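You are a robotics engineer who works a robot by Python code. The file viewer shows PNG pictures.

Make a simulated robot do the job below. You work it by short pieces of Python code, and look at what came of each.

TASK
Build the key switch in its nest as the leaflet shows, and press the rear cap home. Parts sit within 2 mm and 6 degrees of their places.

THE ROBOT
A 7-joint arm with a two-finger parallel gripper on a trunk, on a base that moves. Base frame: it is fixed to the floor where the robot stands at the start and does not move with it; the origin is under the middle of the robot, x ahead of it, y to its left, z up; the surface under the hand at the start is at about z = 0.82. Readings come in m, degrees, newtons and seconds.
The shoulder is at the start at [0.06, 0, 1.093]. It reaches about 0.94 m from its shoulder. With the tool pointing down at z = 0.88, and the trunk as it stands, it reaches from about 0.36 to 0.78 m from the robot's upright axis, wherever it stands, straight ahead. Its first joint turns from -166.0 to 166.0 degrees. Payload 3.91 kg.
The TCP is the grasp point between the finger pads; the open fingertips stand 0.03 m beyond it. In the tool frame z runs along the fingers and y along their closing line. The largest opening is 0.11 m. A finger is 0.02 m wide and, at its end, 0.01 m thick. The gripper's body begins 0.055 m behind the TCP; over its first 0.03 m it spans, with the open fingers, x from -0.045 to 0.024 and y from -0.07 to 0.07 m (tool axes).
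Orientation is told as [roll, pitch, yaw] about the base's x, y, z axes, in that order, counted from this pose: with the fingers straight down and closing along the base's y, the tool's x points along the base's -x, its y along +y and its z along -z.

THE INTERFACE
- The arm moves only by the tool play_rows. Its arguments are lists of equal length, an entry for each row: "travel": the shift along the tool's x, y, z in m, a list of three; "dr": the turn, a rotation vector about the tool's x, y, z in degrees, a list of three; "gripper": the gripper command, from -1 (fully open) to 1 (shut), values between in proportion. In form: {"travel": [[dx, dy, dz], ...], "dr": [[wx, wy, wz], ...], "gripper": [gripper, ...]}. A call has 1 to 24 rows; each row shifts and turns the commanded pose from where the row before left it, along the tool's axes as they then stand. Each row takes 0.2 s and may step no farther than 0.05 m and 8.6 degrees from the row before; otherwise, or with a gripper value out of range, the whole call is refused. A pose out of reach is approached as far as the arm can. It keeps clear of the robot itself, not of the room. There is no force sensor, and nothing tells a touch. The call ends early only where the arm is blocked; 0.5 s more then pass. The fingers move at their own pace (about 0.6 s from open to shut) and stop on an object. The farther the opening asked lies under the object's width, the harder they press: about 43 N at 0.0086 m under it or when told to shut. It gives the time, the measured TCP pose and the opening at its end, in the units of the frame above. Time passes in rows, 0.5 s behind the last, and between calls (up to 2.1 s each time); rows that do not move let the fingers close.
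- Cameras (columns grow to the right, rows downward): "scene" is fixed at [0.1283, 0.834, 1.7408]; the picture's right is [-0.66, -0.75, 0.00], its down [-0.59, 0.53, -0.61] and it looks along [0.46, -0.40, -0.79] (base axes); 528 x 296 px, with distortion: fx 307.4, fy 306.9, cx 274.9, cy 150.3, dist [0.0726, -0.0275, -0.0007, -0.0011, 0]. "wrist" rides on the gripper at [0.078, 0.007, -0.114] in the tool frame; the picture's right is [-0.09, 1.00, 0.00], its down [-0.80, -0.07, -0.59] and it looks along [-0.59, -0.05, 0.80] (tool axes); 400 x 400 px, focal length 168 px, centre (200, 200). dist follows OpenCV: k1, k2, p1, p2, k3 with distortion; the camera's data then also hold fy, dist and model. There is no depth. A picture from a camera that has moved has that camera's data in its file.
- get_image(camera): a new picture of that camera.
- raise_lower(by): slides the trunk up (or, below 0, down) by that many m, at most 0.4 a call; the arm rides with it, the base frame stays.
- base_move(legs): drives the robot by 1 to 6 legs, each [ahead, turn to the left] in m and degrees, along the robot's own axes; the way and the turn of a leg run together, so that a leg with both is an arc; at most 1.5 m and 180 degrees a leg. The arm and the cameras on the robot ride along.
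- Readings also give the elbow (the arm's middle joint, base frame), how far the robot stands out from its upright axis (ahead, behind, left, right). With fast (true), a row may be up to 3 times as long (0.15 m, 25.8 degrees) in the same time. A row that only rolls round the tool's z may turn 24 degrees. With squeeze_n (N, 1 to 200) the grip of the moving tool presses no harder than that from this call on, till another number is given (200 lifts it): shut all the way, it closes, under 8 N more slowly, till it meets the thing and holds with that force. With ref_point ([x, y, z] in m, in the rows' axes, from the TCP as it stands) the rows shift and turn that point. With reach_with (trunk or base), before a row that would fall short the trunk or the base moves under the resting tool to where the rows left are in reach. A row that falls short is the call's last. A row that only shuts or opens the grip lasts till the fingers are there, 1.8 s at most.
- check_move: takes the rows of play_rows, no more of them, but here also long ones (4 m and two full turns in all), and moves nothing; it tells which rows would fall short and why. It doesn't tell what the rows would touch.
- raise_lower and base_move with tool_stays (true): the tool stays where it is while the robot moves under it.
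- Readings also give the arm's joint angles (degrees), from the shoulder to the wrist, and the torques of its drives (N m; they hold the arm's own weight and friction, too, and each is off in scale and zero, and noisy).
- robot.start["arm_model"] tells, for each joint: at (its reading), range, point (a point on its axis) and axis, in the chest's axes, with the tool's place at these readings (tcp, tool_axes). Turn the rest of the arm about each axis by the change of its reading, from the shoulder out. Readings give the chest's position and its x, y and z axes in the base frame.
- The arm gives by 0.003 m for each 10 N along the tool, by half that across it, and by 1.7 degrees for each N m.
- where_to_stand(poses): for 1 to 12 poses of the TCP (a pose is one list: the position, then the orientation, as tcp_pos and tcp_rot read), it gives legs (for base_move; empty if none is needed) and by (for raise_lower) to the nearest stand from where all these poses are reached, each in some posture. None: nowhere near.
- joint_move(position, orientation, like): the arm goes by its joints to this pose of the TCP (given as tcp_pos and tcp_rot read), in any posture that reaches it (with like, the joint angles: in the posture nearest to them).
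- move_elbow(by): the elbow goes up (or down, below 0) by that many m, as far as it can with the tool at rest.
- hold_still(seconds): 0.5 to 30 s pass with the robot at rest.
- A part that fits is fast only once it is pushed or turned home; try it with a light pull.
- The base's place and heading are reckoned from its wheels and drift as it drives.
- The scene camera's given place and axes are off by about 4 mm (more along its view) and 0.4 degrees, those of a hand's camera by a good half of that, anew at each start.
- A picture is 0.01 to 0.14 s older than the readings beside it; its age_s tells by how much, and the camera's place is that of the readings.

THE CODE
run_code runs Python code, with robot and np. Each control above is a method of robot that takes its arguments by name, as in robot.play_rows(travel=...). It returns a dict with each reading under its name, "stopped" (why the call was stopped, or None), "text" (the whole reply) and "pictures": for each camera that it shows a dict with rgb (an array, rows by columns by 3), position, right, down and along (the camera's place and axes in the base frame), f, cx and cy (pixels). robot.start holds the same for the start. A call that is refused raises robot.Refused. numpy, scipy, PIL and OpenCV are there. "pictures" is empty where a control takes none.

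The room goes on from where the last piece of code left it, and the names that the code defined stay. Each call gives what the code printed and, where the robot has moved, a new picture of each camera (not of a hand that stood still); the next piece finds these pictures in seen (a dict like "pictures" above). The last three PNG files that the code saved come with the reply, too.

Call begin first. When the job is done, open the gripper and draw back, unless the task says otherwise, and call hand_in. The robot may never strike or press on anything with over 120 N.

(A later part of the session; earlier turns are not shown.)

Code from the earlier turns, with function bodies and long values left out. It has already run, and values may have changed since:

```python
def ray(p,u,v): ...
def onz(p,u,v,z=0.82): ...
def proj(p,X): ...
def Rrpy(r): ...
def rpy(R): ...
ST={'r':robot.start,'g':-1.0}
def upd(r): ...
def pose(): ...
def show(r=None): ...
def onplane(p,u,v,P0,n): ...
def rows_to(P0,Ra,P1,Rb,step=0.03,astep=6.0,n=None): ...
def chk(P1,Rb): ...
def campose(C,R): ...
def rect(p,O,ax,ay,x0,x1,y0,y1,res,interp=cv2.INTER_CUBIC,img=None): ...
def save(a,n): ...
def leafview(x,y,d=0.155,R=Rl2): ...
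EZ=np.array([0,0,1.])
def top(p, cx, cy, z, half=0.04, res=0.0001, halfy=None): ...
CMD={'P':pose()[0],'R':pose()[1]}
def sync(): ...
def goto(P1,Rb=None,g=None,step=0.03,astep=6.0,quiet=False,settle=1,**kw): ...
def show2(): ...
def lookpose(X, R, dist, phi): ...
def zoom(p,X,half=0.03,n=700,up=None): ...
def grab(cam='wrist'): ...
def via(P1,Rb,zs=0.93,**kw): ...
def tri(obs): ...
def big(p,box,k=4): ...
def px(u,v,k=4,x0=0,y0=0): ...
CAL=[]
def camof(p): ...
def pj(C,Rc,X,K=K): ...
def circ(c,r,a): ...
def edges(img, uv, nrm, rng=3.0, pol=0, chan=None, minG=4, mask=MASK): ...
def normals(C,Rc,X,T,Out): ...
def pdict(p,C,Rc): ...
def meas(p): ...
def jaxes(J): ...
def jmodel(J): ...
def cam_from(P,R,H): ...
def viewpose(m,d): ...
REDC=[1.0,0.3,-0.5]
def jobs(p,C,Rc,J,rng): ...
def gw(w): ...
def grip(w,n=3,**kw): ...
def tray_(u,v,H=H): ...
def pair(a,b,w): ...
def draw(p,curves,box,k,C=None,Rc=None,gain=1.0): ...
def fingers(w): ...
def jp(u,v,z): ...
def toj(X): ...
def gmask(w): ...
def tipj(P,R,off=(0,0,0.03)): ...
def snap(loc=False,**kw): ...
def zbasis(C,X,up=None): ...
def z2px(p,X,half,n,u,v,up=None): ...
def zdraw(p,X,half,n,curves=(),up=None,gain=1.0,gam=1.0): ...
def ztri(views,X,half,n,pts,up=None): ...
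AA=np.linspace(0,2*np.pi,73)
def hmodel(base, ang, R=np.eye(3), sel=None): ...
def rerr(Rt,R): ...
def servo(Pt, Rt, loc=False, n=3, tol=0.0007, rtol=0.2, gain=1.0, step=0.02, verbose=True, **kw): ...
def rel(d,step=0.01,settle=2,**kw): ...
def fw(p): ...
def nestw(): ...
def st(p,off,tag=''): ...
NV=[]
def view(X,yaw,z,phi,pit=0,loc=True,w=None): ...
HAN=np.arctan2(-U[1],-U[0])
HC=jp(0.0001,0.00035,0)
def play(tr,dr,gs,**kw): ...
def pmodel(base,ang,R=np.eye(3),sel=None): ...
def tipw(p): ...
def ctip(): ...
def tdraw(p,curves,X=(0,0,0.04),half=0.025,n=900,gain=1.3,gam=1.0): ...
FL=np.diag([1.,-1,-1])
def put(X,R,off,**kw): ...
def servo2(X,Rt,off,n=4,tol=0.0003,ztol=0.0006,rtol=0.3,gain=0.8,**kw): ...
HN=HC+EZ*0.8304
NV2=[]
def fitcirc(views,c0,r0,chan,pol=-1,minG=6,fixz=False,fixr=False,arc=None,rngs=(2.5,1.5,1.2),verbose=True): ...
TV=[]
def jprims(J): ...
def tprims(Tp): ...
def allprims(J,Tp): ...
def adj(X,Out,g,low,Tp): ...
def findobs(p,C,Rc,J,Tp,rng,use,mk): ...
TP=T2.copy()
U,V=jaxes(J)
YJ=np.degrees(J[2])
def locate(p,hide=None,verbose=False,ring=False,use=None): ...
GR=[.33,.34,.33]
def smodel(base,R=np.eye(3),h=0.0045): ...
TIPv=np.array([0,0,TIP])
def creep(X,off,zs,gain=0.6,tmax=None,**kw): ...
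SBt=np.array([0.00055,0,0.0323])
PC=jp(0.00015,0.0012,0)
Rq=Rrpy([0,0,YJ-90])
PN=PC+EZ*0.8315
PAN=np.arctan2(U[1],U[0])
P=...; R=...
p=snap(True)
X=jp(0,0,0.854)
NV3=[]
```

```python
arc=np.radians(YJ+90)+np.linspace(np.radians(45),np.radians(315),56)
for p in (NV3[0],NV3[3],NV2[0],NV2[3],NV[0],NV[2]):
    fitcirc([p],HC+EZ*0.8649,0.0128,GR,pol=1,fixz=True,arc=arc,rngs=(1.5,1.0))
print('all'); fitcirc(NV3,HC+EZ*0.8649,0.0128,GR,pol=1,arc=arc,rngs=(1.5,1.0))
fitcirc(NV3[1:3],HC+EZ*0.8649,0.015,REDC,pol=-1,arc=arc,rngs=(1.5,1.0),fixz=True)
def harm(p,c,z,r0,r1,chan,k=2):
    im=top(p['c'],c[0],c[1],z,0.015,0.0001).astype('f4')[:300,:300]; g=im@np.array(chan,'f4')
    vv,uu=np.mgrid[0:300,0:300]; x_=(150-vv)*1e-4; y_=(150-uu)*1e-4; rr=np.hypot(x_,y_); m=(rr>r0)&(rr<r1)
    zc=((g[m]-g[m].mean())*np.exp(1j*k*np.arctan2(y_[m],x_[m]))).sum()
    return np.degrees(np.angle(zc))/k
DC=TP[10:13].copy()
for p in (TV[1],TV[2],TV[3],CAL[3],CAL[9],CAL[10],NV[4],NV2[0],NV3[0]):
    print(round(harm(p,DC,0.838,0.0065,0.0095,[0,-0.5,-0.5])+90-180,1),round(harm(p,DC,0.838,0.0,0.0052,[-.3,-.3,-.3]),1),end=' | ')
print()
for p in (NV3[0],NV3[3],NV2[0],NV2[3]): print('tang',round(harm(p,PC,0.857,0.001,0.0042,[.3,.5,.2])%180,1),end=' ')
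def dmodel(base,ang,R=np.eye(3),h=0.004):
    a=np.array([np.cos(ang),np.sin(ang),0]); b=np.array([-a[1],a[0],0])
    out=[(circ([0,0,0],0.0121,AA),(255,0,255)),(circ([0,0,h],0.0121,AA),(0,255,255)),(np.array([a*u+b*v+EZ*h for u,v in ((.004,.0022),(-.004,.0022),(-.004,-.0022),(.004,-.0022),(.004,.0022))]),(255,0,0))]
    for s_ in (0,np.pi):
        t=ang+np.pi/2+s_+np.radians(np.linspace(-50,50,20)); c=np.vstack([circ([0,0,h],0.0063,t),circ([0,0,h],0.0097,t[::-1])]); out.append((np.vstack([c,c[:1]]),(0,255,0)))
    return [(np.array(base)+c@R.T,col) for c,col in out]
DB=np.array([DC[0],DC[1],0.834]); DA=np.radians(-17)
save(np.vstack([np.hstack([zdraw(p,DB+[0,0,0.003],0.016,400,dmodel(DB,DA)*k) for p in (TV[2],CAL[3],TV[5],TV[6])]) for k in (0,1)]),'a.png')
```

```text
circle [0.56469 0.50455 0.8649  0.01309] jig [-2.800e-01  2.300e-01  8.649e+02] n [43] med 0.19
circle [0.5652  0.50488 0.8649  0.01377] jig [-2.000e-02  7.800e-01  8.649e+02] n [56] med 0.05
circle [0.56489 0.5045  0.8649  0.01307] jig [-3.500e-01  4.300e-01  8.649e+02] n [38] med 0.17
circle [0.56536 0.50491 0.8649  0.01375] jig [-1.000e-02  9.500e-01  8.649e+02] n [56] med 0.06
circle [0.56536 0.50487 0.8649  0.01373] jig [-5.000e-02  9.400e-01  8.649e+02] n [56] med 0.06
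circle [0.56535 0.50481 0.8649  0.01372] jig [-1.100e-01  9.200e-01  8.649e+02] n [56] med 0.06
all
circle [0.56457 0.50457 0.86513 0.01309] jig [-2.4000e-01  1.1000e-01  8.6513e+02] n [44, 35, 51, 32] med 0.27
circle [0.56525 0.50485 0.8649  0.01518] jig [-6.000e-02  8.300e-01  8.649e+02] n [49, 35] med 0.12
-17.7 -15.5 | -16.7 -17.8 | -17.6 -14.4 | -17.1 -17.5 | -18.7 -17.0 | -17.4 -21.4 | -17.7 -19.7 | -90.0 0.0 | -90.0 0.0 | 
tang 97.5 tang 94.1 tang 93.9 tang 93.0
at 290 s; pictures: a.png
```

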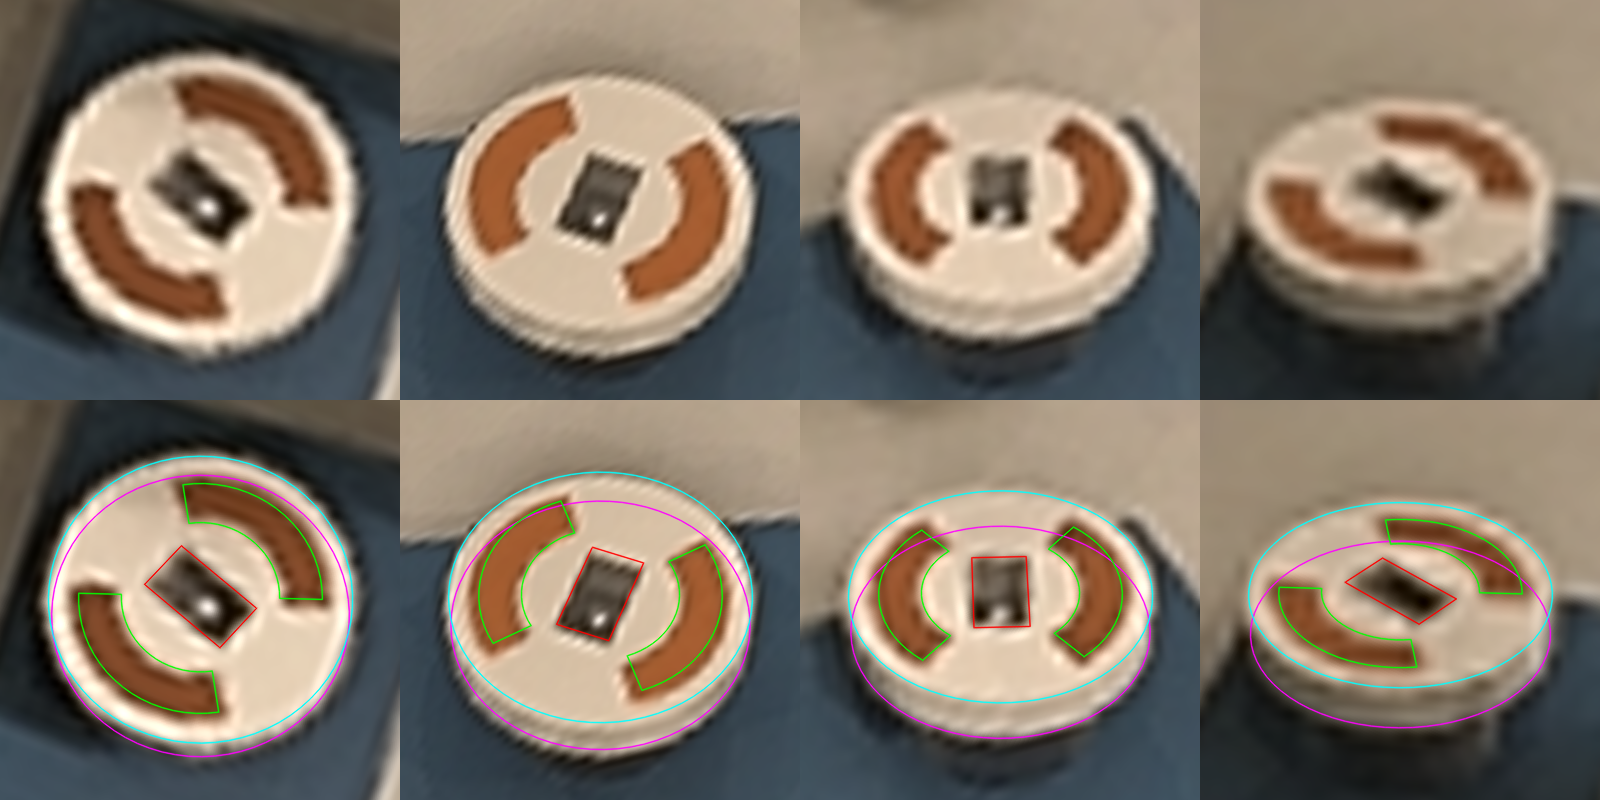

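```python
DA=np.radians(-17.4); Rdk=Rrpy([0,0,-17.4])
put([DB[0],DB[1],0.875],Rdk,TIPv,g=gw(0.036),quiet=True,squeeze_n=200)
put([DB[0],DB[1],0.852],Rdk,TIPv,quiet=True,step=0.01,settle=2)
p=servo2([DB[0],DB[1],0.847],Rdk,TIPv,n=3,tol=0.0005,rtol=0.35,verbose=True)
print(round(harm(p,DC,0.838,0.0065,0.0095,[0,-0.5,-0.5])+90-180,1))
p=creep(DB,TIPv,[0.842,0.839,0.837,0.8358],gain=0.4,tmax=2.0)
P,R=p['vis']; print('in tool',R.T@(DB-P)*1000)
save(zdraw(p,DB+[0,0,0.004],0.028,900,dmodel(DB,DA)+fw(p),gain=1.1,up=EZ),'a.png')
```

```text
n 115 med 0.09 d [0.38 0.1  0.03] sd [0.08 0.07 0.13]
  pt [ 54.71 128.61 851.43] e [-1.51  1.23 -4.43] deg [0.12 0.03 0.42] w 0.036 tau [0.66, -23.47, 2.89, -5.91, 0.01, -0.16]
n 112 med 0.08 d [-0.22  0.23  0.6 ] sd [0.08 0.07 0.13]
  pt [ 52.51 129.18 847.32] e [ 0.69  0.66 -0.32] deg [ 0.11 -0.01  0.38] w 0.036 tau [0.52, -23.39, 3.0, -5.87, 0.01, -0.03]
n 113 med 0.09 d [-0.09 -0.37  0.17] sd [0.08 0.07 0.12]
  pt [ 52.57 129.3  847.28] e [ 0.62  0.54 -0.28] deg [ 0.09 -0.01 -0.14] w 0.036 tau [0.48, -22.85, 3.02, -6.07, -0.01, -0.05]
n 112 med 0.08 d [-0.09 -0.35  0.18] sd [0.08 0.07 0.13]
  pt [ 52.59 129.26 847.29] e [ 0.6   0.59 -0.29] deg [ 0.1  -0.02 -0.13] w 0.036 tau [0.35, -22.91, 2.75, -6.22, -0.03, -0.04]
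-17.5
  z 841.91 e uv [-0.3  -0.41] rpy [-1.000e-01 -1.000e-02 -1.726e+01] w 0.036 tau [0.27, -23.26, 2.96, -6.14, -0.01, -0.05]
  z 839.3 e uv [-0.4 -0.5] rpy [-9.000e-02  1.000e-02 -1.726e+01] w 0.036 tau [0.39, -23.08, 3.14, -6.02, -0.01, -0.11]
  z 836.53 e uv [-0.15 -0.27] rpy [ -0.03   0.   -17.28] w 0.036 tau [-0.01, -22.85, 3.01, -6.29, 0.02, -0.03]
  z 835.27 e uv [0.41 0.46] rpy [ -0.05   0.04 -17.24] w 0.036 tau [0.46, -23.41, 3.1, -6.22, 0.0, -0.06]
in tool [-0.24502274  0.56656663 32.26816289]
at 298 s; pictures: scene, wrist, a.png
```

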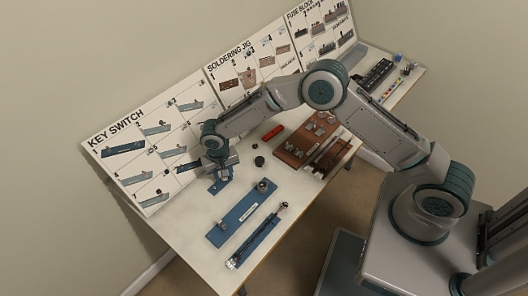

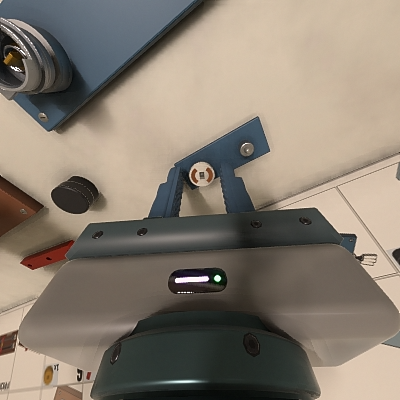

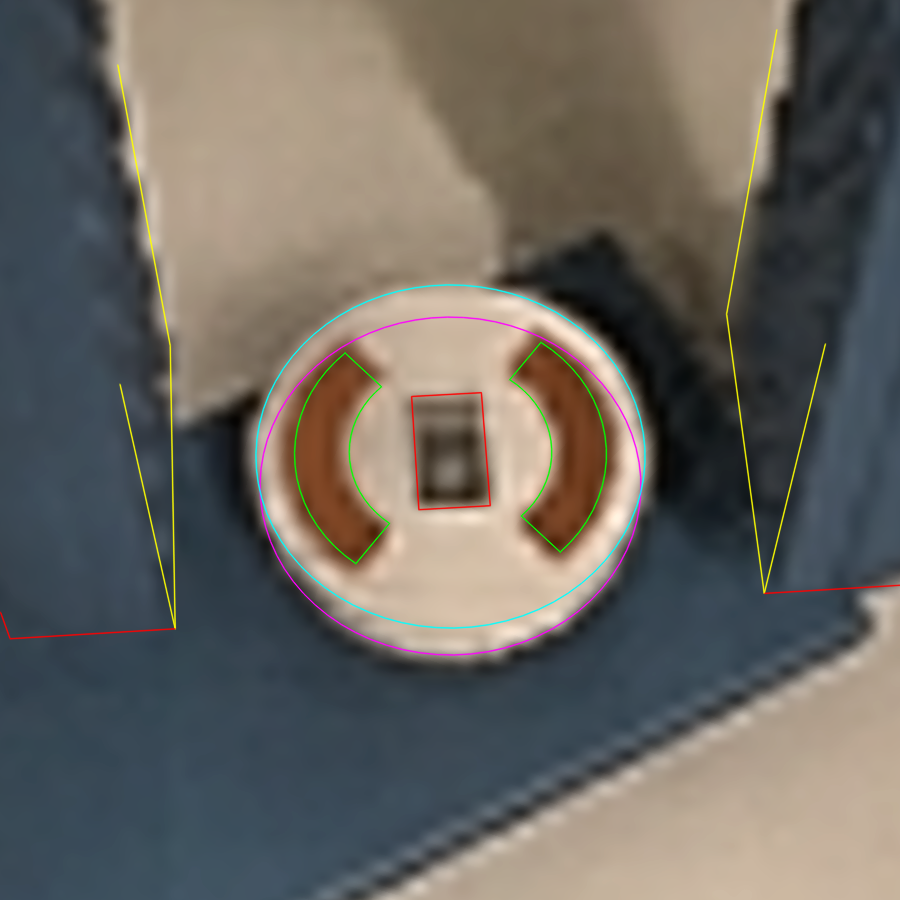

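```python
def trim(X,off,ok,n=6,gain=0.6,zgain=0.6,**kw):
    for i in range(n+1):
        p=snap(True,**kw); P,R=p['vis']; e=np.array(X)-(P+R@off); et=R.T@e
        print('  e uvz',(np.array([e@U,e@V,e[2]])*1000).round(2),'tool',(et*1000).round(2),'rpy',rpy(R).round(2),'tau',ST['r']['joint torques'][:6])
        if ok(et*1000) or i==n: break
        rel([e[0]*gain,e[1]*gain,e[2]*zgain],settle=3)
    return p
p=trim([DB[0],DB[1],0.8356],TIPv,lambda e:abs(e[1])<0.3 and abs(e[0])<0.8 and abs(e[2])<0.45)
grip(0.028,n=2,squeeze_n=7); grip(0.0,n=6); p=snap(True); P,R=p['vis']; DBt=R.T@(DB-P); print('w',p['w'],'in tool',DBt*1000); dg=p
USENOW=['label','screw','screw2','tray','post']
rel([0,0,0.006],step=0.002); rel([0,0,0.02],step=0.01); p=snap(True); print(p['w'])
DBt[1]=0
save(np.hstack([tdraw(q,dmodel(DBt,0,FL)+fingers(q['w']),X=(0,0,0.030),half=0.02,n=800,gain=1.1) for q in (dg,p)]),'b.png')
```

```text
e uvz [0.41 0.48 0.34] tool [-0.26  0.57 -0.34] rpy [ -0.05   0.04 -17.24] tau [0.46, -23.41, 3.1, -6.22, 0.0, -0.06]
  e uvz [-0.02 -0.16  0.24] tool [ 0.14 -0.09 -0.24] rpy [ -0.05   0.04 -17.25] tau [0.53, -23.25, 2.89, -5.99, -0.02, -0.13]
w 0.0232 in tool [-0.07745885  0.24251628 32.99831718]
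0.0232
at 304 s; pictures: scene, wrist, b.png
```

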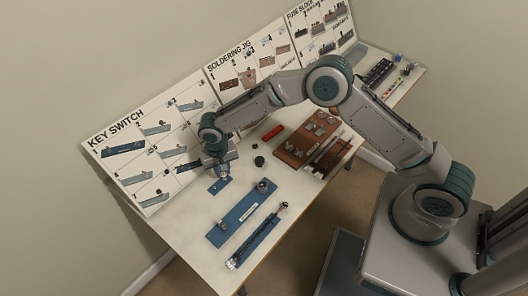

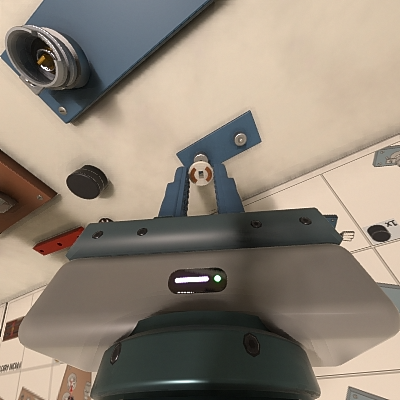

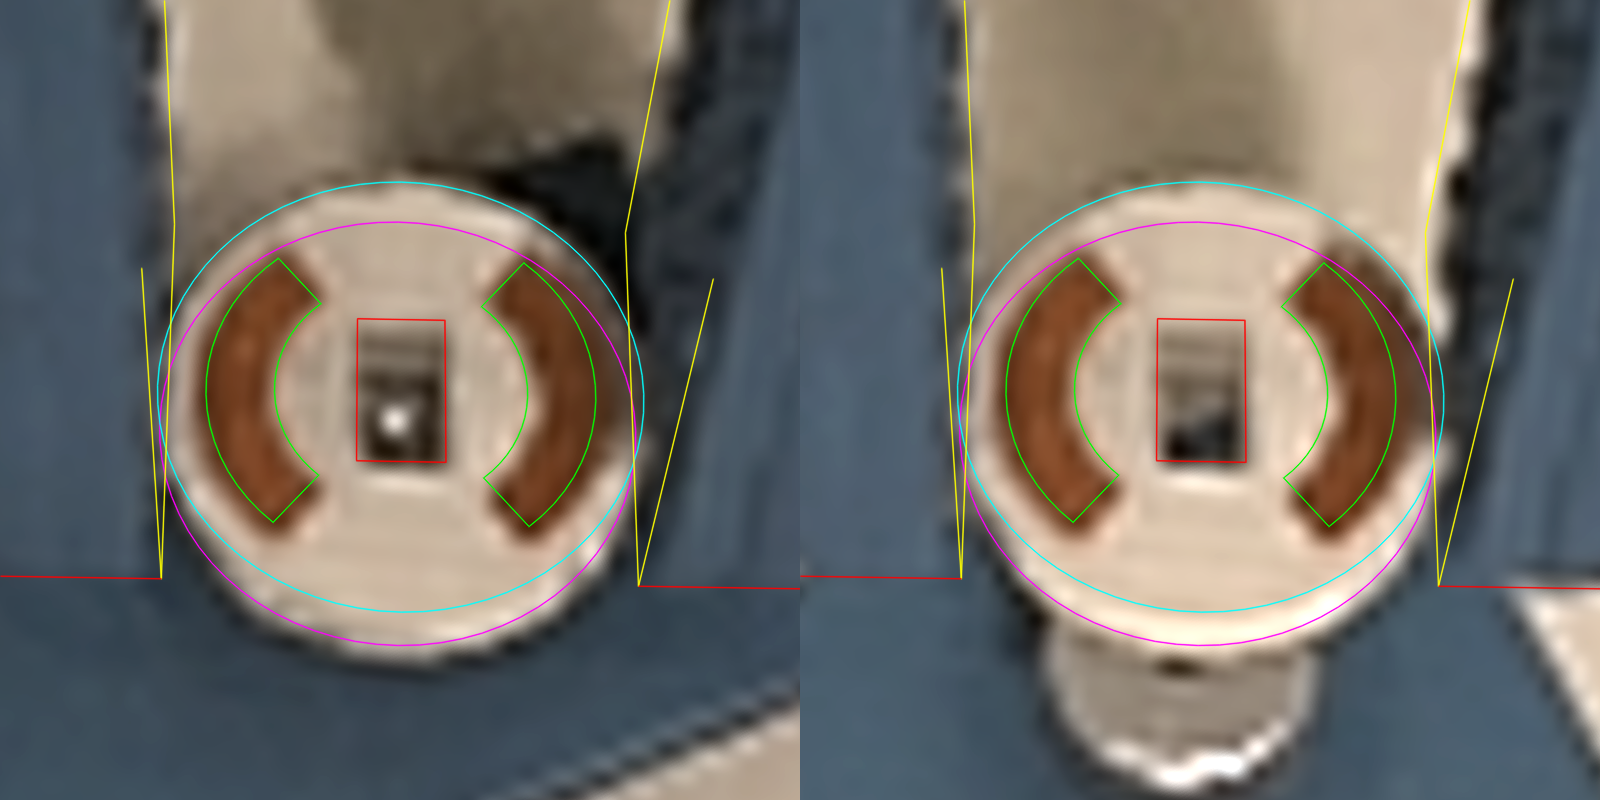

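```python
DBt=np.array([0.00015,-0.0001,0.0330]); DT=jp(0.00005,0.0010,0)
Rq2=Rrpy([0,0,-83.7])
rel([0,0,0.03],step=0.015,settle=0)
put(DT+EZ*0.89,Rq2,DBt,quiet=True,step=0.02)
put(DT+EZ*0.876,Rq2,DBt,quiet=True,step=0.007,settle=2)
p=servo2(DT+EZ*0.871,Rq2,DBt,n=3,tol=0.0006,rtol=0.35,verbose=True)
p=creep(DT,DBt,[0.8685,0.8665],gain=0.5,tmax=1.5)
p=trim(DT+EZ*0.8657,DBt,lambda e:np.hypot(e[0],e[1])<0.45 and abs(e[2])<0.7,n=4)
P,R=p['vis']
HC=jp(-0.00005,0.00085,0); HN=HC+EZ*0.8299
save(zdraw(p,jp(0,0,0.864),0.025,1000,hmodel(HN,HAN,sel=[0,2])+dmodel(P+R@DBt,0,R@FL),gain=1.3,up=EZ),'a.png')
```

```text
n 134 med 0.08 d [ 0.04 -0.08 -0.2 ] sd [0.1  0.1  0.13]
  pt [ 6.4000e-01 -3.5000e-01  8.7543e+02] e [-0.59  1.35 -4.43] deg [0.19 0.12 0.5 ] w 0.0232 tau [0.25, -17.91, 0.66, -4.91, -0.05, -0.16]
n 129 med 0.08 d [ 0.21 -0.08 -0.5 ] sd [0.1  0.1  0.13]
  pt [ 3.2000e-01 -4.8000e-01  8.7133e+02] e [-0.27  1.48 -0.33] deg [0.27 0.11 0.51] w 0.0232 tau [0.1, -17.07, 0.52, -5.24, -0.06, -0.09]
n 133 med 0.1 d [-0.19 -0.56  0.53] sd [0.1  0.1  0.13]
  pt [-3.9000e-01  6.0000e-01  8.7109e+02] e [ 0.44  0.4  -0.09] deg [-0.12 -0.24 -0.02] w 0.0232 tau [0.47, -17.52, 0.58, -5.12, -0.05, -0.1]
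  z 868.37 e uv [0.42 0.52] rpy [ -0.24   0.17 -83.69] w 0.0232 tau [0.24, -17.83, 0.9, -4.98, -0.01, -0.16]
  z 866.59 e uv [-0.4  -0.29] rpy [ -0.22   0.16 -83.7 ] w 0.0232 tau [0.24, -17.84, 0.74, -5.01, 0.0, -0.18]
  e uvz [-0.4  -0.29 -0.89] tool [-0.4  -0.28  0.89] rpy [ -0.22   0.16 -83.7 ] tau [0.24, -17.84, 0.74, -5.01, 0.0, -0.18]
  e uvz [-0.44 -0.3   0.15] tool [-0.45 -0.29 -0.15] rpy [ -0.22   0.15 -83.68] tau [0.38, -18.13, 0.83, -5.19, -0.01, -0.05]
  e uvz [-0.43 -0.29  0.08] tool [-0.44 -0.28 -0.08] rpy [ -0.21   0.16 -83.68] tau [0.47, -17.65, 0.75, -5.1, -0.01, -0.1]
  e uvz [ 0.09  0.49 -0.97] tool [0.1  0.49 0.97] rpy [ -0.23   0.1  -83.68] tau [0.38, -17.36, 0.89, -5.19, -0.01, -0.11]
  e uvz [ 0.73 -0.14  0.85] tool [ 0.73 -0.16 -0.84] rpy [ -0.23   0.12 -83.69] tau [0.34, -18.27, 0.72, -4.88, 0.01, -0.09]
at 315 s; pictures: scene, wrist, a.png
```

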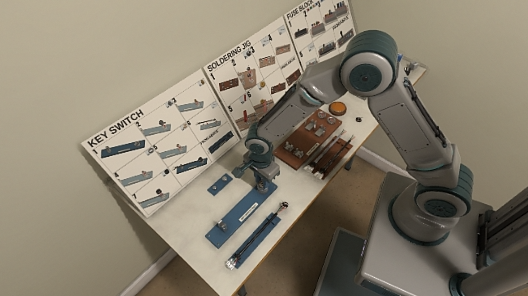

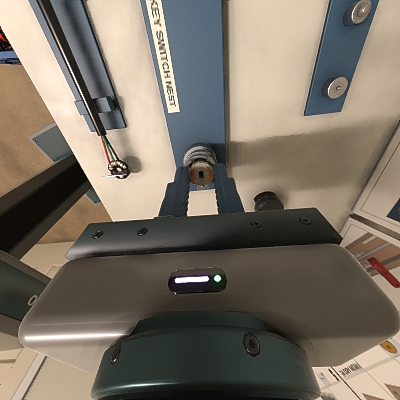

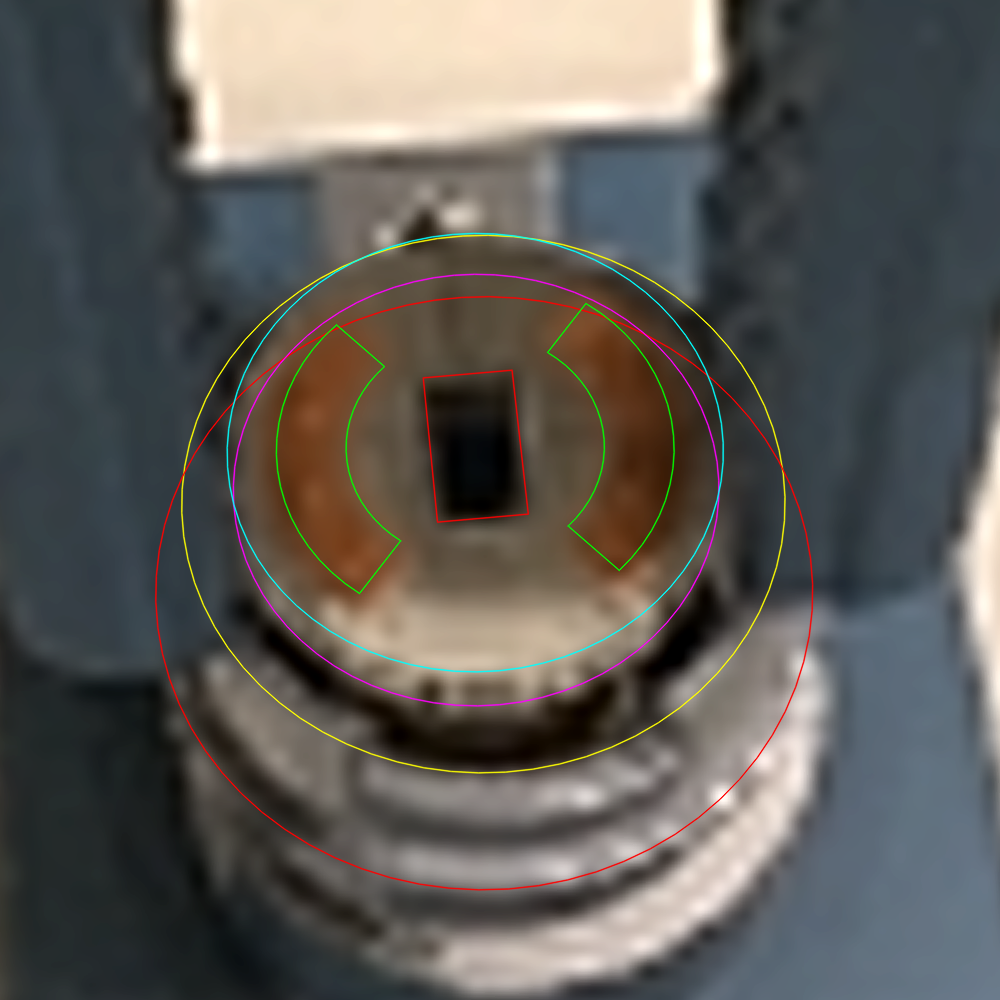

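```python
p=trim(DT+EZ*0.8635,DBt,lambda e:np.hypot(e[0],e[1])<0.33 and abs(e[2])<0.6,n=8,gain=0.5,zgain=0.7)
P,R=p['vis']
save(np.hstack([zdraw(p,jp(0,0,0.864),0.022,800,hmodel(HN,HAN,sel=[0])+dmodel(P+R@DBt,0,R@FL),gain=1.3,up=EZ),zdraw(p,jp(0,0,0.864),0.022,800,gain=1.6,up=EZ)]),'a.png')
```

```text
e uvz [ 0.74 -0.15 -1.35] tool [ 0.73 -0.16  1.36] rpy [ -0.23   0.11 -83.69] tau [0.34, -18.27, 0.72, -4.88, 0.01, -0.09]
  e uvz [ 0.69 -0.17 -0.1 ] tool [ 0.68 -0.19  0.11] rpy [ -0.22   0.21 -83.7 ] tau [0.42, -18.0, 0.67, -5.03, -0.03, -0.07]
  e uvz [-0.19  0.45 -0.12] tool [-0.18  0.45  0.12] rpy [ -0.25   0.18 -83.7 ] tau [0.32, -17.87, 0.8, -5.13, -0.02, -0.05]
  e uvz [-0.18  0.43 -0.12] tool [-0.17  0.43  0.11] rpy [ -0.24   0.18 -83.71] tau [0.38, -17.71, 0.68, -5.09, 0.02, -0.09]
  e uvz [-0.2   0.42 -0.11] tool [-0.19  0.43  0.11] rpy [ -0.25   0.18 -83.7 ] tau [0.45, -18.1, 0.76, -4.98, 0.02, -0.07]
  e uvz [-0.15 -0.98  0.01] tool [-0.17 -0.98 -0.01] rpy [ -0.26   0.15 -83.68] tau [0.36, -18.28, 0.7, -5.01, 0.0, -0.13]
  e uvz [-0.17 -0.97 -0.01] tool [-0.19 -0.96  0.01] rpy [ -0.26   0.16 -83.69] tau [0.37, -18.11, 0.65, -5.29, -0.02, -0.11]
  e uvz [ 0.47 -0.22  0.17] tool [ 0.46 -0.23 -0.17] rpy [ -0.22   0.2  -83.68] tau [0.34, -17.8, 0.83, -5.13, -0.01, -0.09]
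  e uvz [0.12 1.15 0.11] tool [ 0.15  1.14 -0.12] rpy [ -0.23   0.16 -83.69] tau [0.29, -17.88, 0.8, -5.07, -0.01, -0.04]
at 323 s; pictures: scene, wrist, a.png
```

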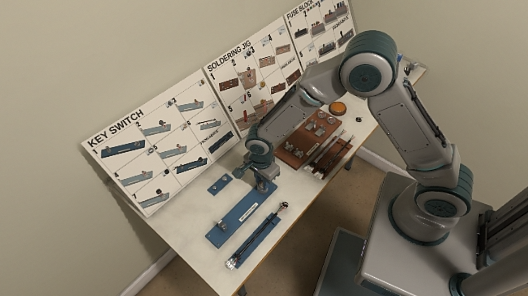

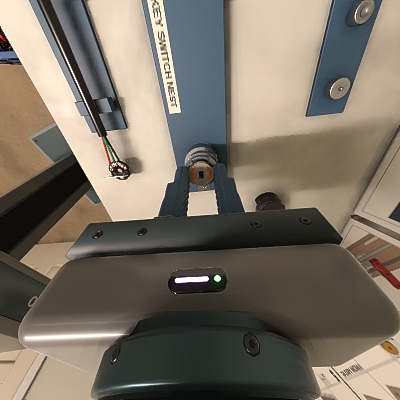

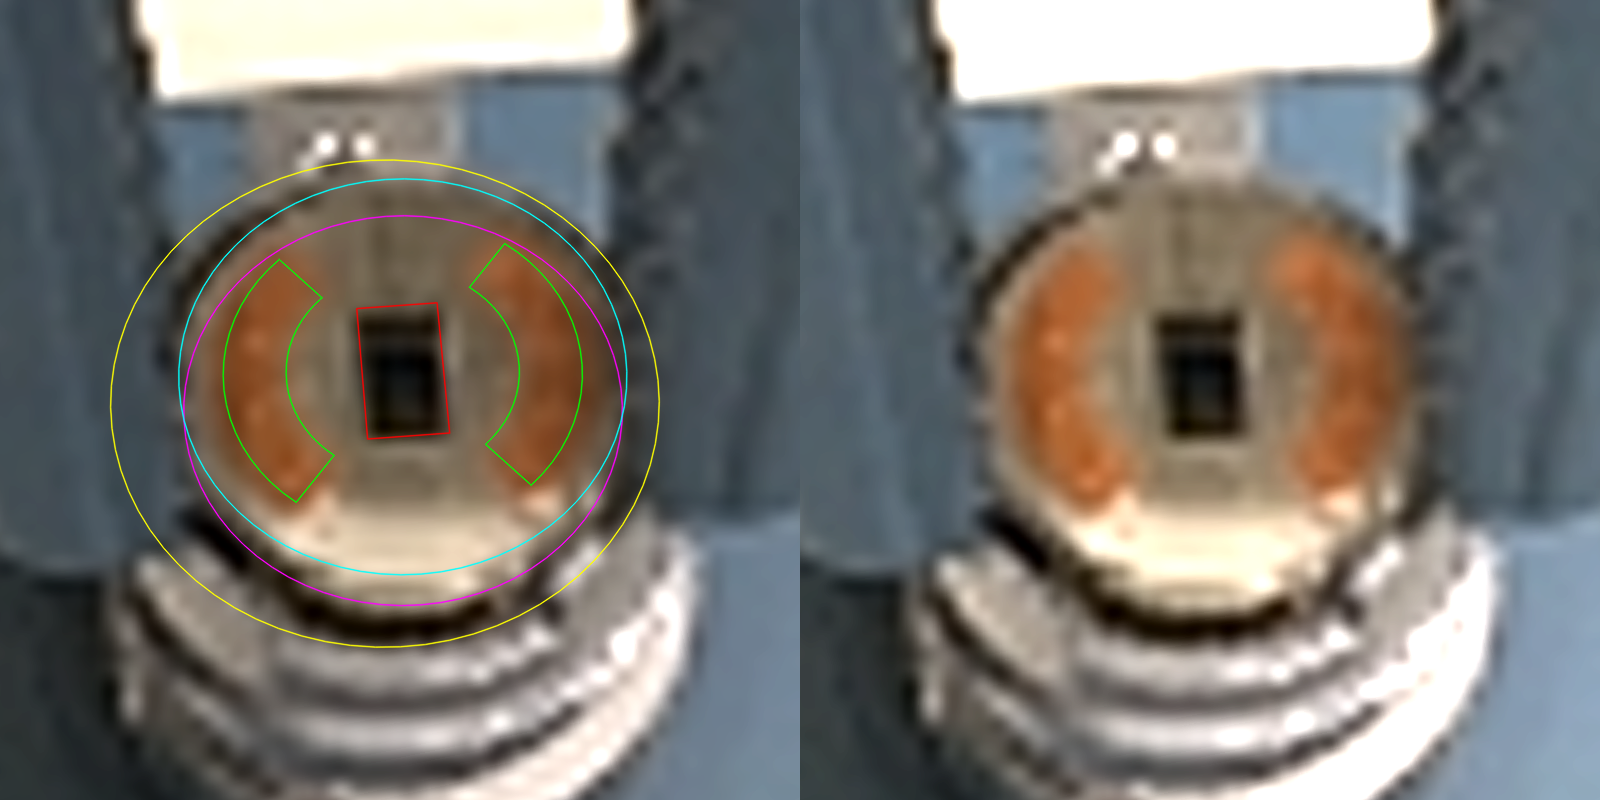

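```python
p=trim(DT+EZ*0.8633,DBt,lambda e:np.hypot(e[0],e[1])<0.35 and abs(e[2])<0.7,n=16,gain=0.3,zgain=0.4)
print(p['w'])
```

```text
e uvz [ 0.14  1.13 -0.09] tool [0.17 1.12 0.08] rpy [ -0.24   0.16 -83.69] tau [0.29, -17.88, 0.8, -5.07, -0.01, -0.04]
  e uvz [-0.02  1.04 -1.09] tool [0.   1.04 1.09] rpy [ -0.28   0.13 -83.71] tau [0.39, -17.67, 0.83, -4.96, -0.04, -0.11]
  e uvz [ 0.13 -0.41 -0.74] tool [ 0.12 -0.41  0.74] rpy [ -0.23   0.18 -83.69] tau [0.29, -18.16, 0.7, -5.03, 0.02, -0.08]
  e uvz [ 0.12 -0.42 -0.79] tool [ 0.11 -0.42  0.79] rpy [ -0.23   0.18 -83.69] tau [0.45, -18.01, 0.77, -5.04, -0.01, -0.08]
  e uvz [ 0.68  0.32 -0.77] tool [0.69 0.31 0.77] rpy [ -0.23   0.16 -83.67] tau [0.49, -17.77, 0.88, -5.18, -0.01, -0.11]
  e uvz [0.53 0.29 0.26] tool [ 0.53  0.28 -0.26] rpy [ -0.22   0.18 -83.71] tau [0.3, -17.85, 0.65, -4.79, 0.0, -0.05]
  e uvz [-0.23  0.85  0.29] tool [-0.21  0.85 -0.3 ] rpy [ -0.2    0.17 -83.67] tau [0.4, -17.56, 0.56, -4.94, 0.01, -0.04]
  e uvz [0.35 0.14 0.26] tool [ 0.35  0.13 -0.26] rpy [ -0.22   0.13 -83.68] tau [0.53, -18.02, 0.69, -4.75, 0.01, -0.09]
  e uvz [-0.35 -0.61 -0.7 ] tool [-0.36 -0.6   0.7 ] rpy [ -0.25   0.15 -83.69] tau [0.45, -17.88, 0.82, -5.01, 0.0, -0.16]
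  e uvz [-0.4  -0.52  0.23] tool [-0.41 -0.52 -0.23] rpy [ -0.29   0.18 -83.69] tau [0.24, -17.91, 0.76, -5.16, 0.0, -0.18]
  e uvz [ 0.61 -0.37  0.21] tool [ 0.6  -0.38 -0.21] rpy [ -0.23   0.12 -83.67] tau [0.27, -17.66, 0.5, -5.18, -0.07, -0.09]
  e uvz [-0.7  -0.46  0.2 ] tool [-0.71 -0.45 -0.2 ] rpy [ -0.26   0.09 -83.71] tau [0.2, -17.8, 0.79, -5.22, 0.01, -0.2]
  e uvz [-0.14  0.29  0.18] tool [-0.13  0.29 -0.18] rpy [ -0.25   0.16 -83.68] tau [0.22, -17.68, 0.65, -5.24, 0.01, -0.06]
0.0232
at 333 s; pictures: scene, wrist
```

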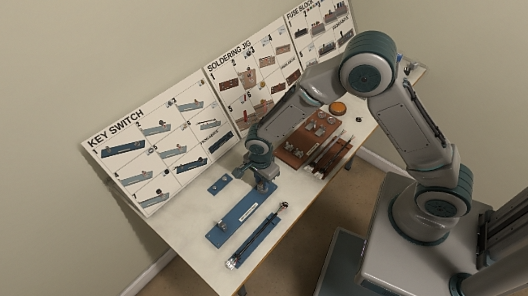

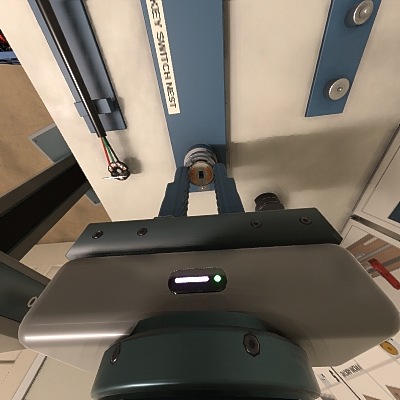

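```python
p=snap(True); st(p,DBt); d0=p
grip(0.030,n=4); p=snap(True); st(p,DBt); d1=p
rel([0,0,0.03],step=0.015)
X=jp(0,0,0.857); NV4=[]
for yaw,z,phi in [(YJ-90,0.90,0),(YJ-90,0.90,25),(YJ,0.90,25),(YJ,0.90,0)]:
    NV4.append(view(X,yaw,z,phi,w=0.09))
DN=DT+EZ*0.8525
save(np.vstack([np.hstack([zdraw(p,X,0.018,400,(dmodel(DN,np.radians(96.3))[1:])*k,gain=1.2) for p in NV4]) for k in (0,1)]),'a.png')
```

```text
pt [1.8000e-01 7.0000e-01 8.6312e+02] cmd [-1.000e-01  3.200e+00  8.645e+02] rpy [ -0.25   0.16 -83.68] w 0.0232 tau [0.22, -17.68, 0.65, -5.24, 0.01, -0.06, -0.02]
 pt [3.700e-01 8.300e-01 8.631e+02] cmd [-1.000e-01  3.200e+00  8.645e+02] rpy [ -0.25   0.15 -83.69] w 0.0296 tau [0.35, -17.76, 0.73, -4.97, -0.02, -0.11, -0.02]
at 343 s; pictures: scene, wrist, a.png
```

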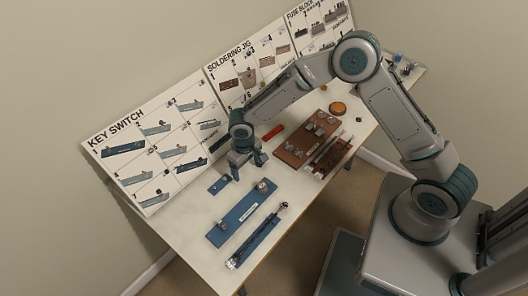

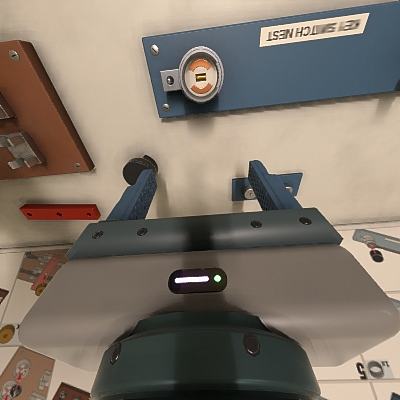

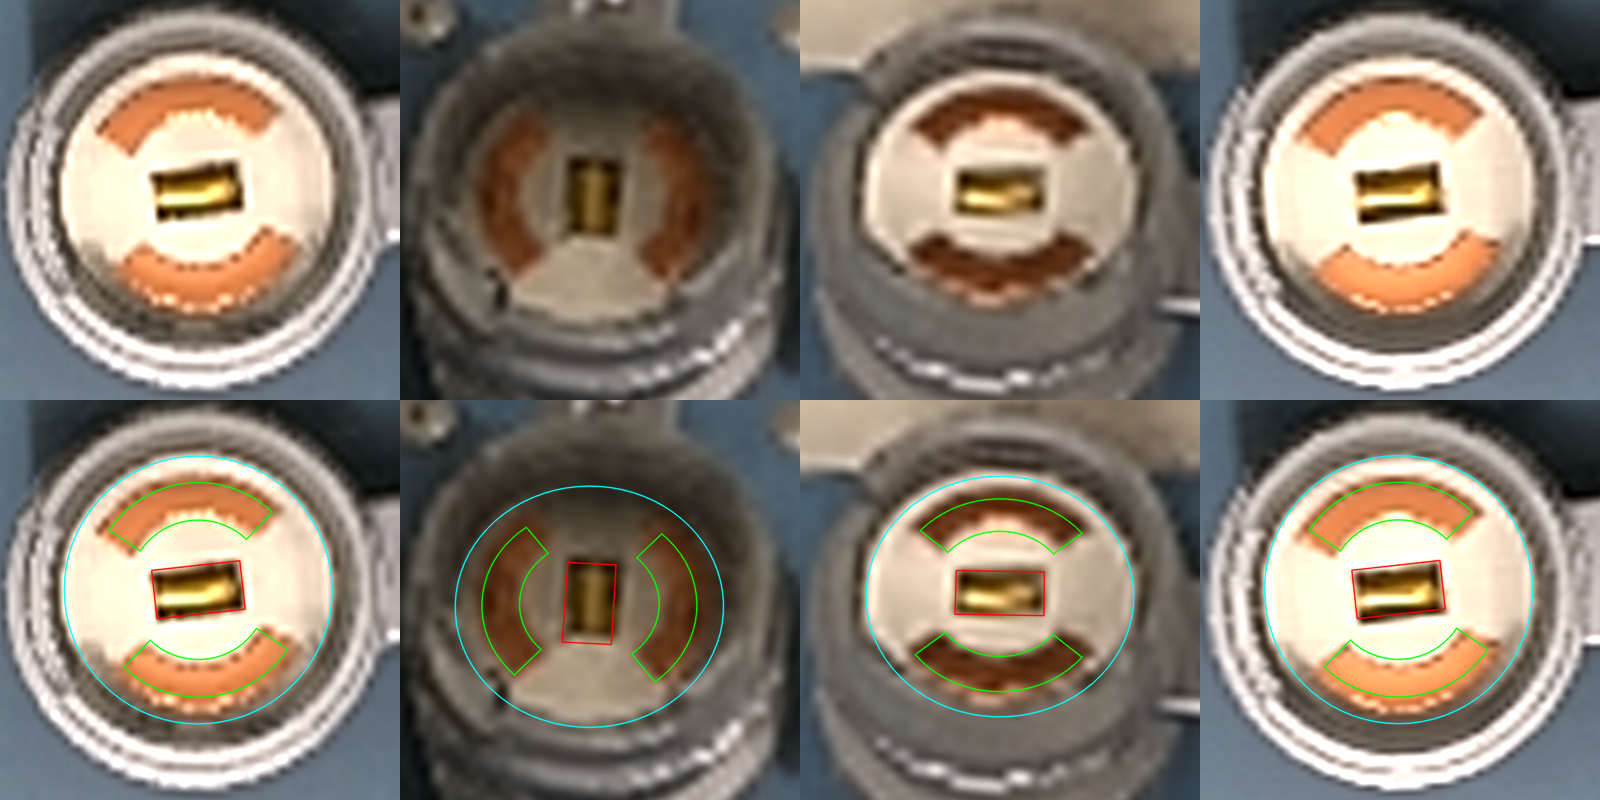

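```python
HE=np.array([0.463,0.495,0.84]); WV=[]
goto([0.52,0.50,0.93],Rrpy([0,0,YJ]),g=gw(0.11),quiet=True,squeeze_n=200)
for yaw,z,phi,pit in [(YJ,0.90,0,0),(YJ,0.895,20,-25),(YJ+45,0.895,20,-25),(YJ+90,0.895,20,-25),(YJ+90,0.90,5,0),(YJ-50,0.90,22,0),(YJ-90,0.90,22,0),(YJ-140,0.90,22,0)]:
    WV.append(view(HE,yaw,z,phi,pit)); print((WV[-1]['sd'][:3]*1000).round(2),ST['r']['joint angles'])
save(np.vstack([np.hstack([zdraw(p,HE,0.03,530,gain=1.3) for p in WV[i:i+3]]) for i in (0,3)]),'a.png')
save(np.hstack([zdraw(p,HE,0.03,530,gain=1.3) for p in WV[6:8]]),'b.png')
```

```text
[0.13 0.13 0.22] [17.2, 36.6, 30.3, 118.0, -32.8, 33.7, 52.3]
[0.28 0.18 0.22] [-67.6, 38.2, -52.3, 145.1, -48.9, -16.1, 93.5]
[0.3  0.3  0.27] [-59.7, 44.1, -59.6, 145.4, -65.4, -46.1, 56.9]
[0.13 0.2  0.24] [-49.1, 47.5, -59.2, 135.6, -89.7, -62.4, 28.7]
[0.11 0.12 0.2 ] [-71.2, 55.7, -66.8, 122.8, -111.8, -54.4, 69.2]
STOP time: 357.1
tcp_pos: [0.4596, 0.4953, 0.8965]
tcp_rot: [-0.2, 0.0, -25.5]
width: 0.1095
joint angles: [-73.9, 87.1, -92.3, 130.0, -93.9, -89.8, 172.6]
joint torques: [0.84, -15.91, -8.6, -0.57, 0.05, -0.15, 0.01]
elbow: [0.1448, 0.6543, 1.1019]
out of reach, approached as far as the arm can: row 17 (row 17: joint 7 at its end (1 is at the shoulder); short by 0.004 m and 7.0 degrees)
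joints allow a turn about the tool's z of: [0.0, -340.0]
trunk travel left (down, up): [-0.535, 0.075]
robot x, y, heading: [0.0969, 0.2472, 23.5]
stands out: [0.487, 0.252, 0.426, 0.258]
chest position: [0.1003, 0.2497, 1.0813]
chest axes: [[0.9181, 0.3965, 0.0], [-0.3965, 0.9181, -0.0002], [0.0, 0.0002, 1.0]]
Traceback (most recent call last):
  File "code68", line 5, in <module>
    WV.append(view(HE,yaw,z,phi,pit)); print((WV[-1]['sd'][:3]*1000).round(2),ST['r']['joint angles'])
              ~~~~^^^^^^^^^^^^^^^^^^
  File "code37", line 9, in view
    goto(P,R,settle=3,astep=8,quiet=True,g=None if w is None else gw(w)); return snap(loc)
    ~~~~^^^^^^^^^^^^^^^^^^^^^^^^^^^^^^^^^^^^^^^^^^^^^^^^^^^^^^^^^^^^^^^^
  File "code13", line 20, in goto
    r=play(tr,dr,[ST['g']]*len(tr),**kw)
  File "code40", line 9, in play
    print('STOP',r['text']); sync(); raise RuntimeError('move ended early')
                                     ^^^^^^^^^^^^^^^^^^^^^^^^^^^^^^^^^^^^^^
RuntimeError: move ended early
at 357 s; pictures: scene, wrist
```

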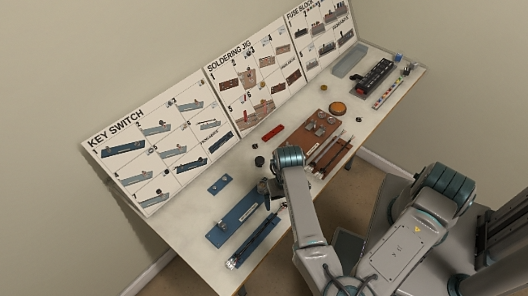

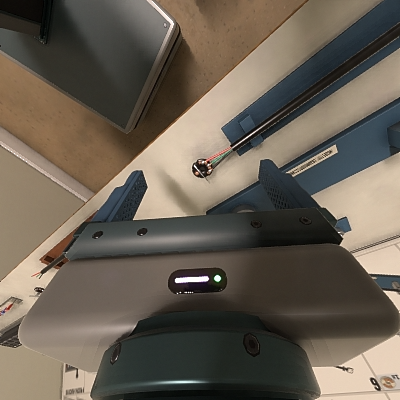

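```python
WV.append(snap(True))
goto([0.47,0.48,1.10],Rrpy([0,0,10]),quiet=False)
r=upd(robot.joint_move(position=[0.50,0.48,1.10],orientation=[0,0,8],like=[-5,15,5,110,0,55,30])); print(r['text'])
r=upd(robot.hold_still(seconds=0.6)); p=snap(); CMD['P'],CMD['R']=np.array([0.50,0.48,1.10]),Rrpy([0,0,8]); show2()
save(np.vstack([np.hstack([zdraw(p,HE,0.03,530,gain=1.3) for p in WV[i:i+3]]) for i in (0,3)]),'a.png')
```

```text
t 359.0 pos [0.4709, 0.4815, 1.1048] rot [0.1, -0.4, 10.0] w 0.1095 err mm [0.9 1.5 4.8] deg [ 0.2 -0.4  0. ] q [-72.3, 68.9, -113.3, 119.2, -119.6, -98.2, 139.8] tau [0.68, -14.13, -8.01, -3.57, -0.01, -0.13, 0.03]
time: 364.5
tcp_pos: [0.4998, 0.4798, 1.1003]
tcp_rot: [0.1, -0.2, 8.1]
width: 0.1095
joint angles: [-0.5, 7.2, 7.8, 115.4, -1.2, 57.2, 24.1]
joint torques: [-0.04, -10.42, 0.23, -7.59, -0.03, -0.04, 0.03]
elbow: [0.2326, 0.3127, 1.4646]
trunk travel left (down, up): [-0.534, 0.076]
robot x, y, heading: [0.0969, 0.2472, 23.5]
stands out: [0.505, 0.252, 0.262, 0.258]
chest position: [0.1017, 0.2494, 1.0898]
chest axes: [[0.9181, 0.3964, 0.0], [-0.3964, 0.9181, 0.0], [0.0, 0.0, 1.0]]
t 365.1 pos [0.4997, 0.4801, 1.1002] rot [0.1, -0.2, 8.1] w 0.1095 err mm [-0.3  0.1  0.2] deg [ 0.1 -0.2  0.1] q [-0.5, 7.2, 7.8, 115.4, -1.2, 57.2, 24.2] tau [0.48, -11.24, 0.05, -7.29, -0.03, -0.06, -0.01]
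at 365 s; pictures: scene, wrist, a.png
```

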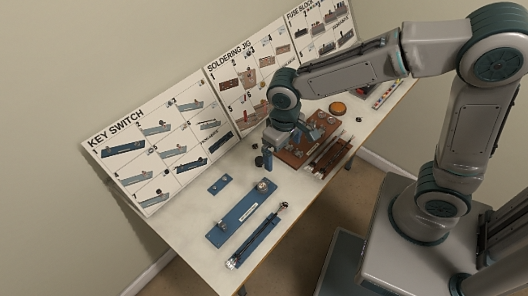

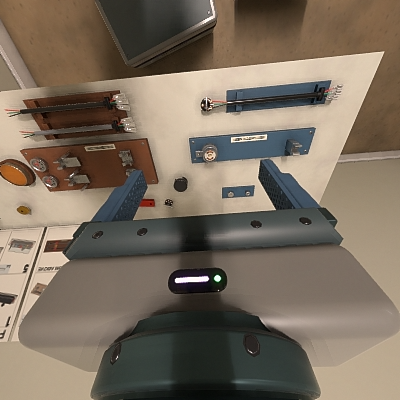

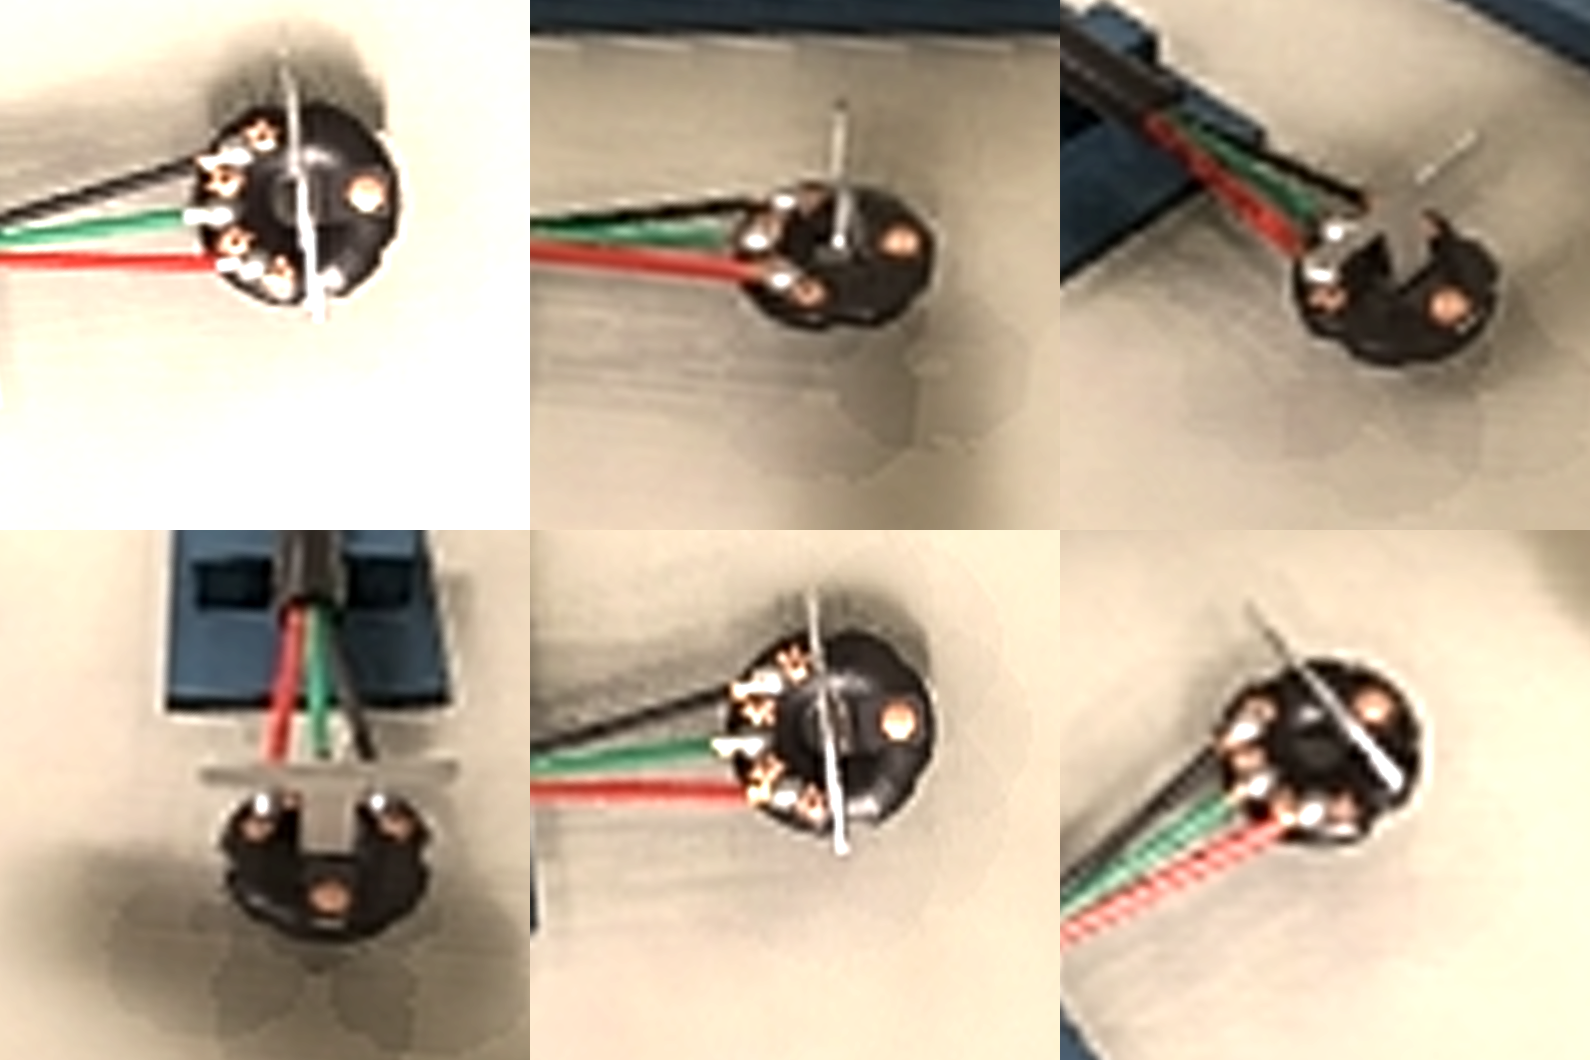

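```python
FK=jp(0.19,0,0.86); HF=np.array([0.44,0.70,0.84]); FV=[]
goto([0.52,0.62,0.95],Rrpy([0,0,YJ]),quiet=True)
for X,yaw,z,phi in [(FK,YJ,0.915,0),(FK,YJ,0.915,25),(FK,YJ+50,0.915,25),(FK,YJ+90,0.91,33),(FK,YJ-50,0.915,25),(FK,YJ-90,0.91,30),(HF,YJ-90,0.90,20),(HF,YJ,0.90,0),(HF,YJ,0.90,28),(HF,YJ+90,0.90,25)]:
    FV.append(view(X,yaw,z,phi)); print((FV[-1]['sd'][:3]*1000).round(2),ST['r']['joint angles'])
save(np.vstack([np.hstack([zdraw(p,FK,0.03,530,gain=1.3) for p in FV[i:i+3]]) for i in (0,3)]),'a.png')
save(np.vstack([np.hstack([zdraw(p,HF,0.05,700,gain=1.3) for p in FV[i:i+2]]) for i in (6,8)]),'b.png')
```

```text
[0.09 0.11 0.15] [-14.1, 52.1, 8.7, 74.6, -8.6, 53.9, 40.3]
[0.12 0.12 0.2 ] [-18.1, 43.5, 8.4, 91.7, -8.2, 45.3, 45.8]
[0.08 0.1  0.14] [-9.3, 45.8, 21.2, 90.3, -20.8, 47.7, 4.7]
[0.09 0.09 0.12] [-0.9, 46.7, 30.0, 93.8, -29.6, 47.5, -30.7]
[0.12 0.16 0.35] [-26.9, 43.1, -3.5, 91.9, 3.4, 45.1, 87.8]
[0.12 0.18 0.36] [-35.0, 45.8, -13.5, 88.7, 13.4, 47.2, 122.2]
[0.19 0.18 0.3 ] [-43.1, 38.3, -13.7, 106.7, 14.2, 36.6, 126.6]
[0.14 0.14 0.22] [-20.3, 44.9, 9.2, 92.2, -9.7, 43.7, 49.8]
[0.43 0.43 0.39] [-27.5, 37.9, 8.4, 107.1, -9.3, 35.7, 57.8]
[0.19 0.13 0.42] [-9.4, 43.4, 31.1, 103.2, -32.0, 42.4, -16.1]
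at 389 s; pictures: scene, wrist, a.png, b.png
```

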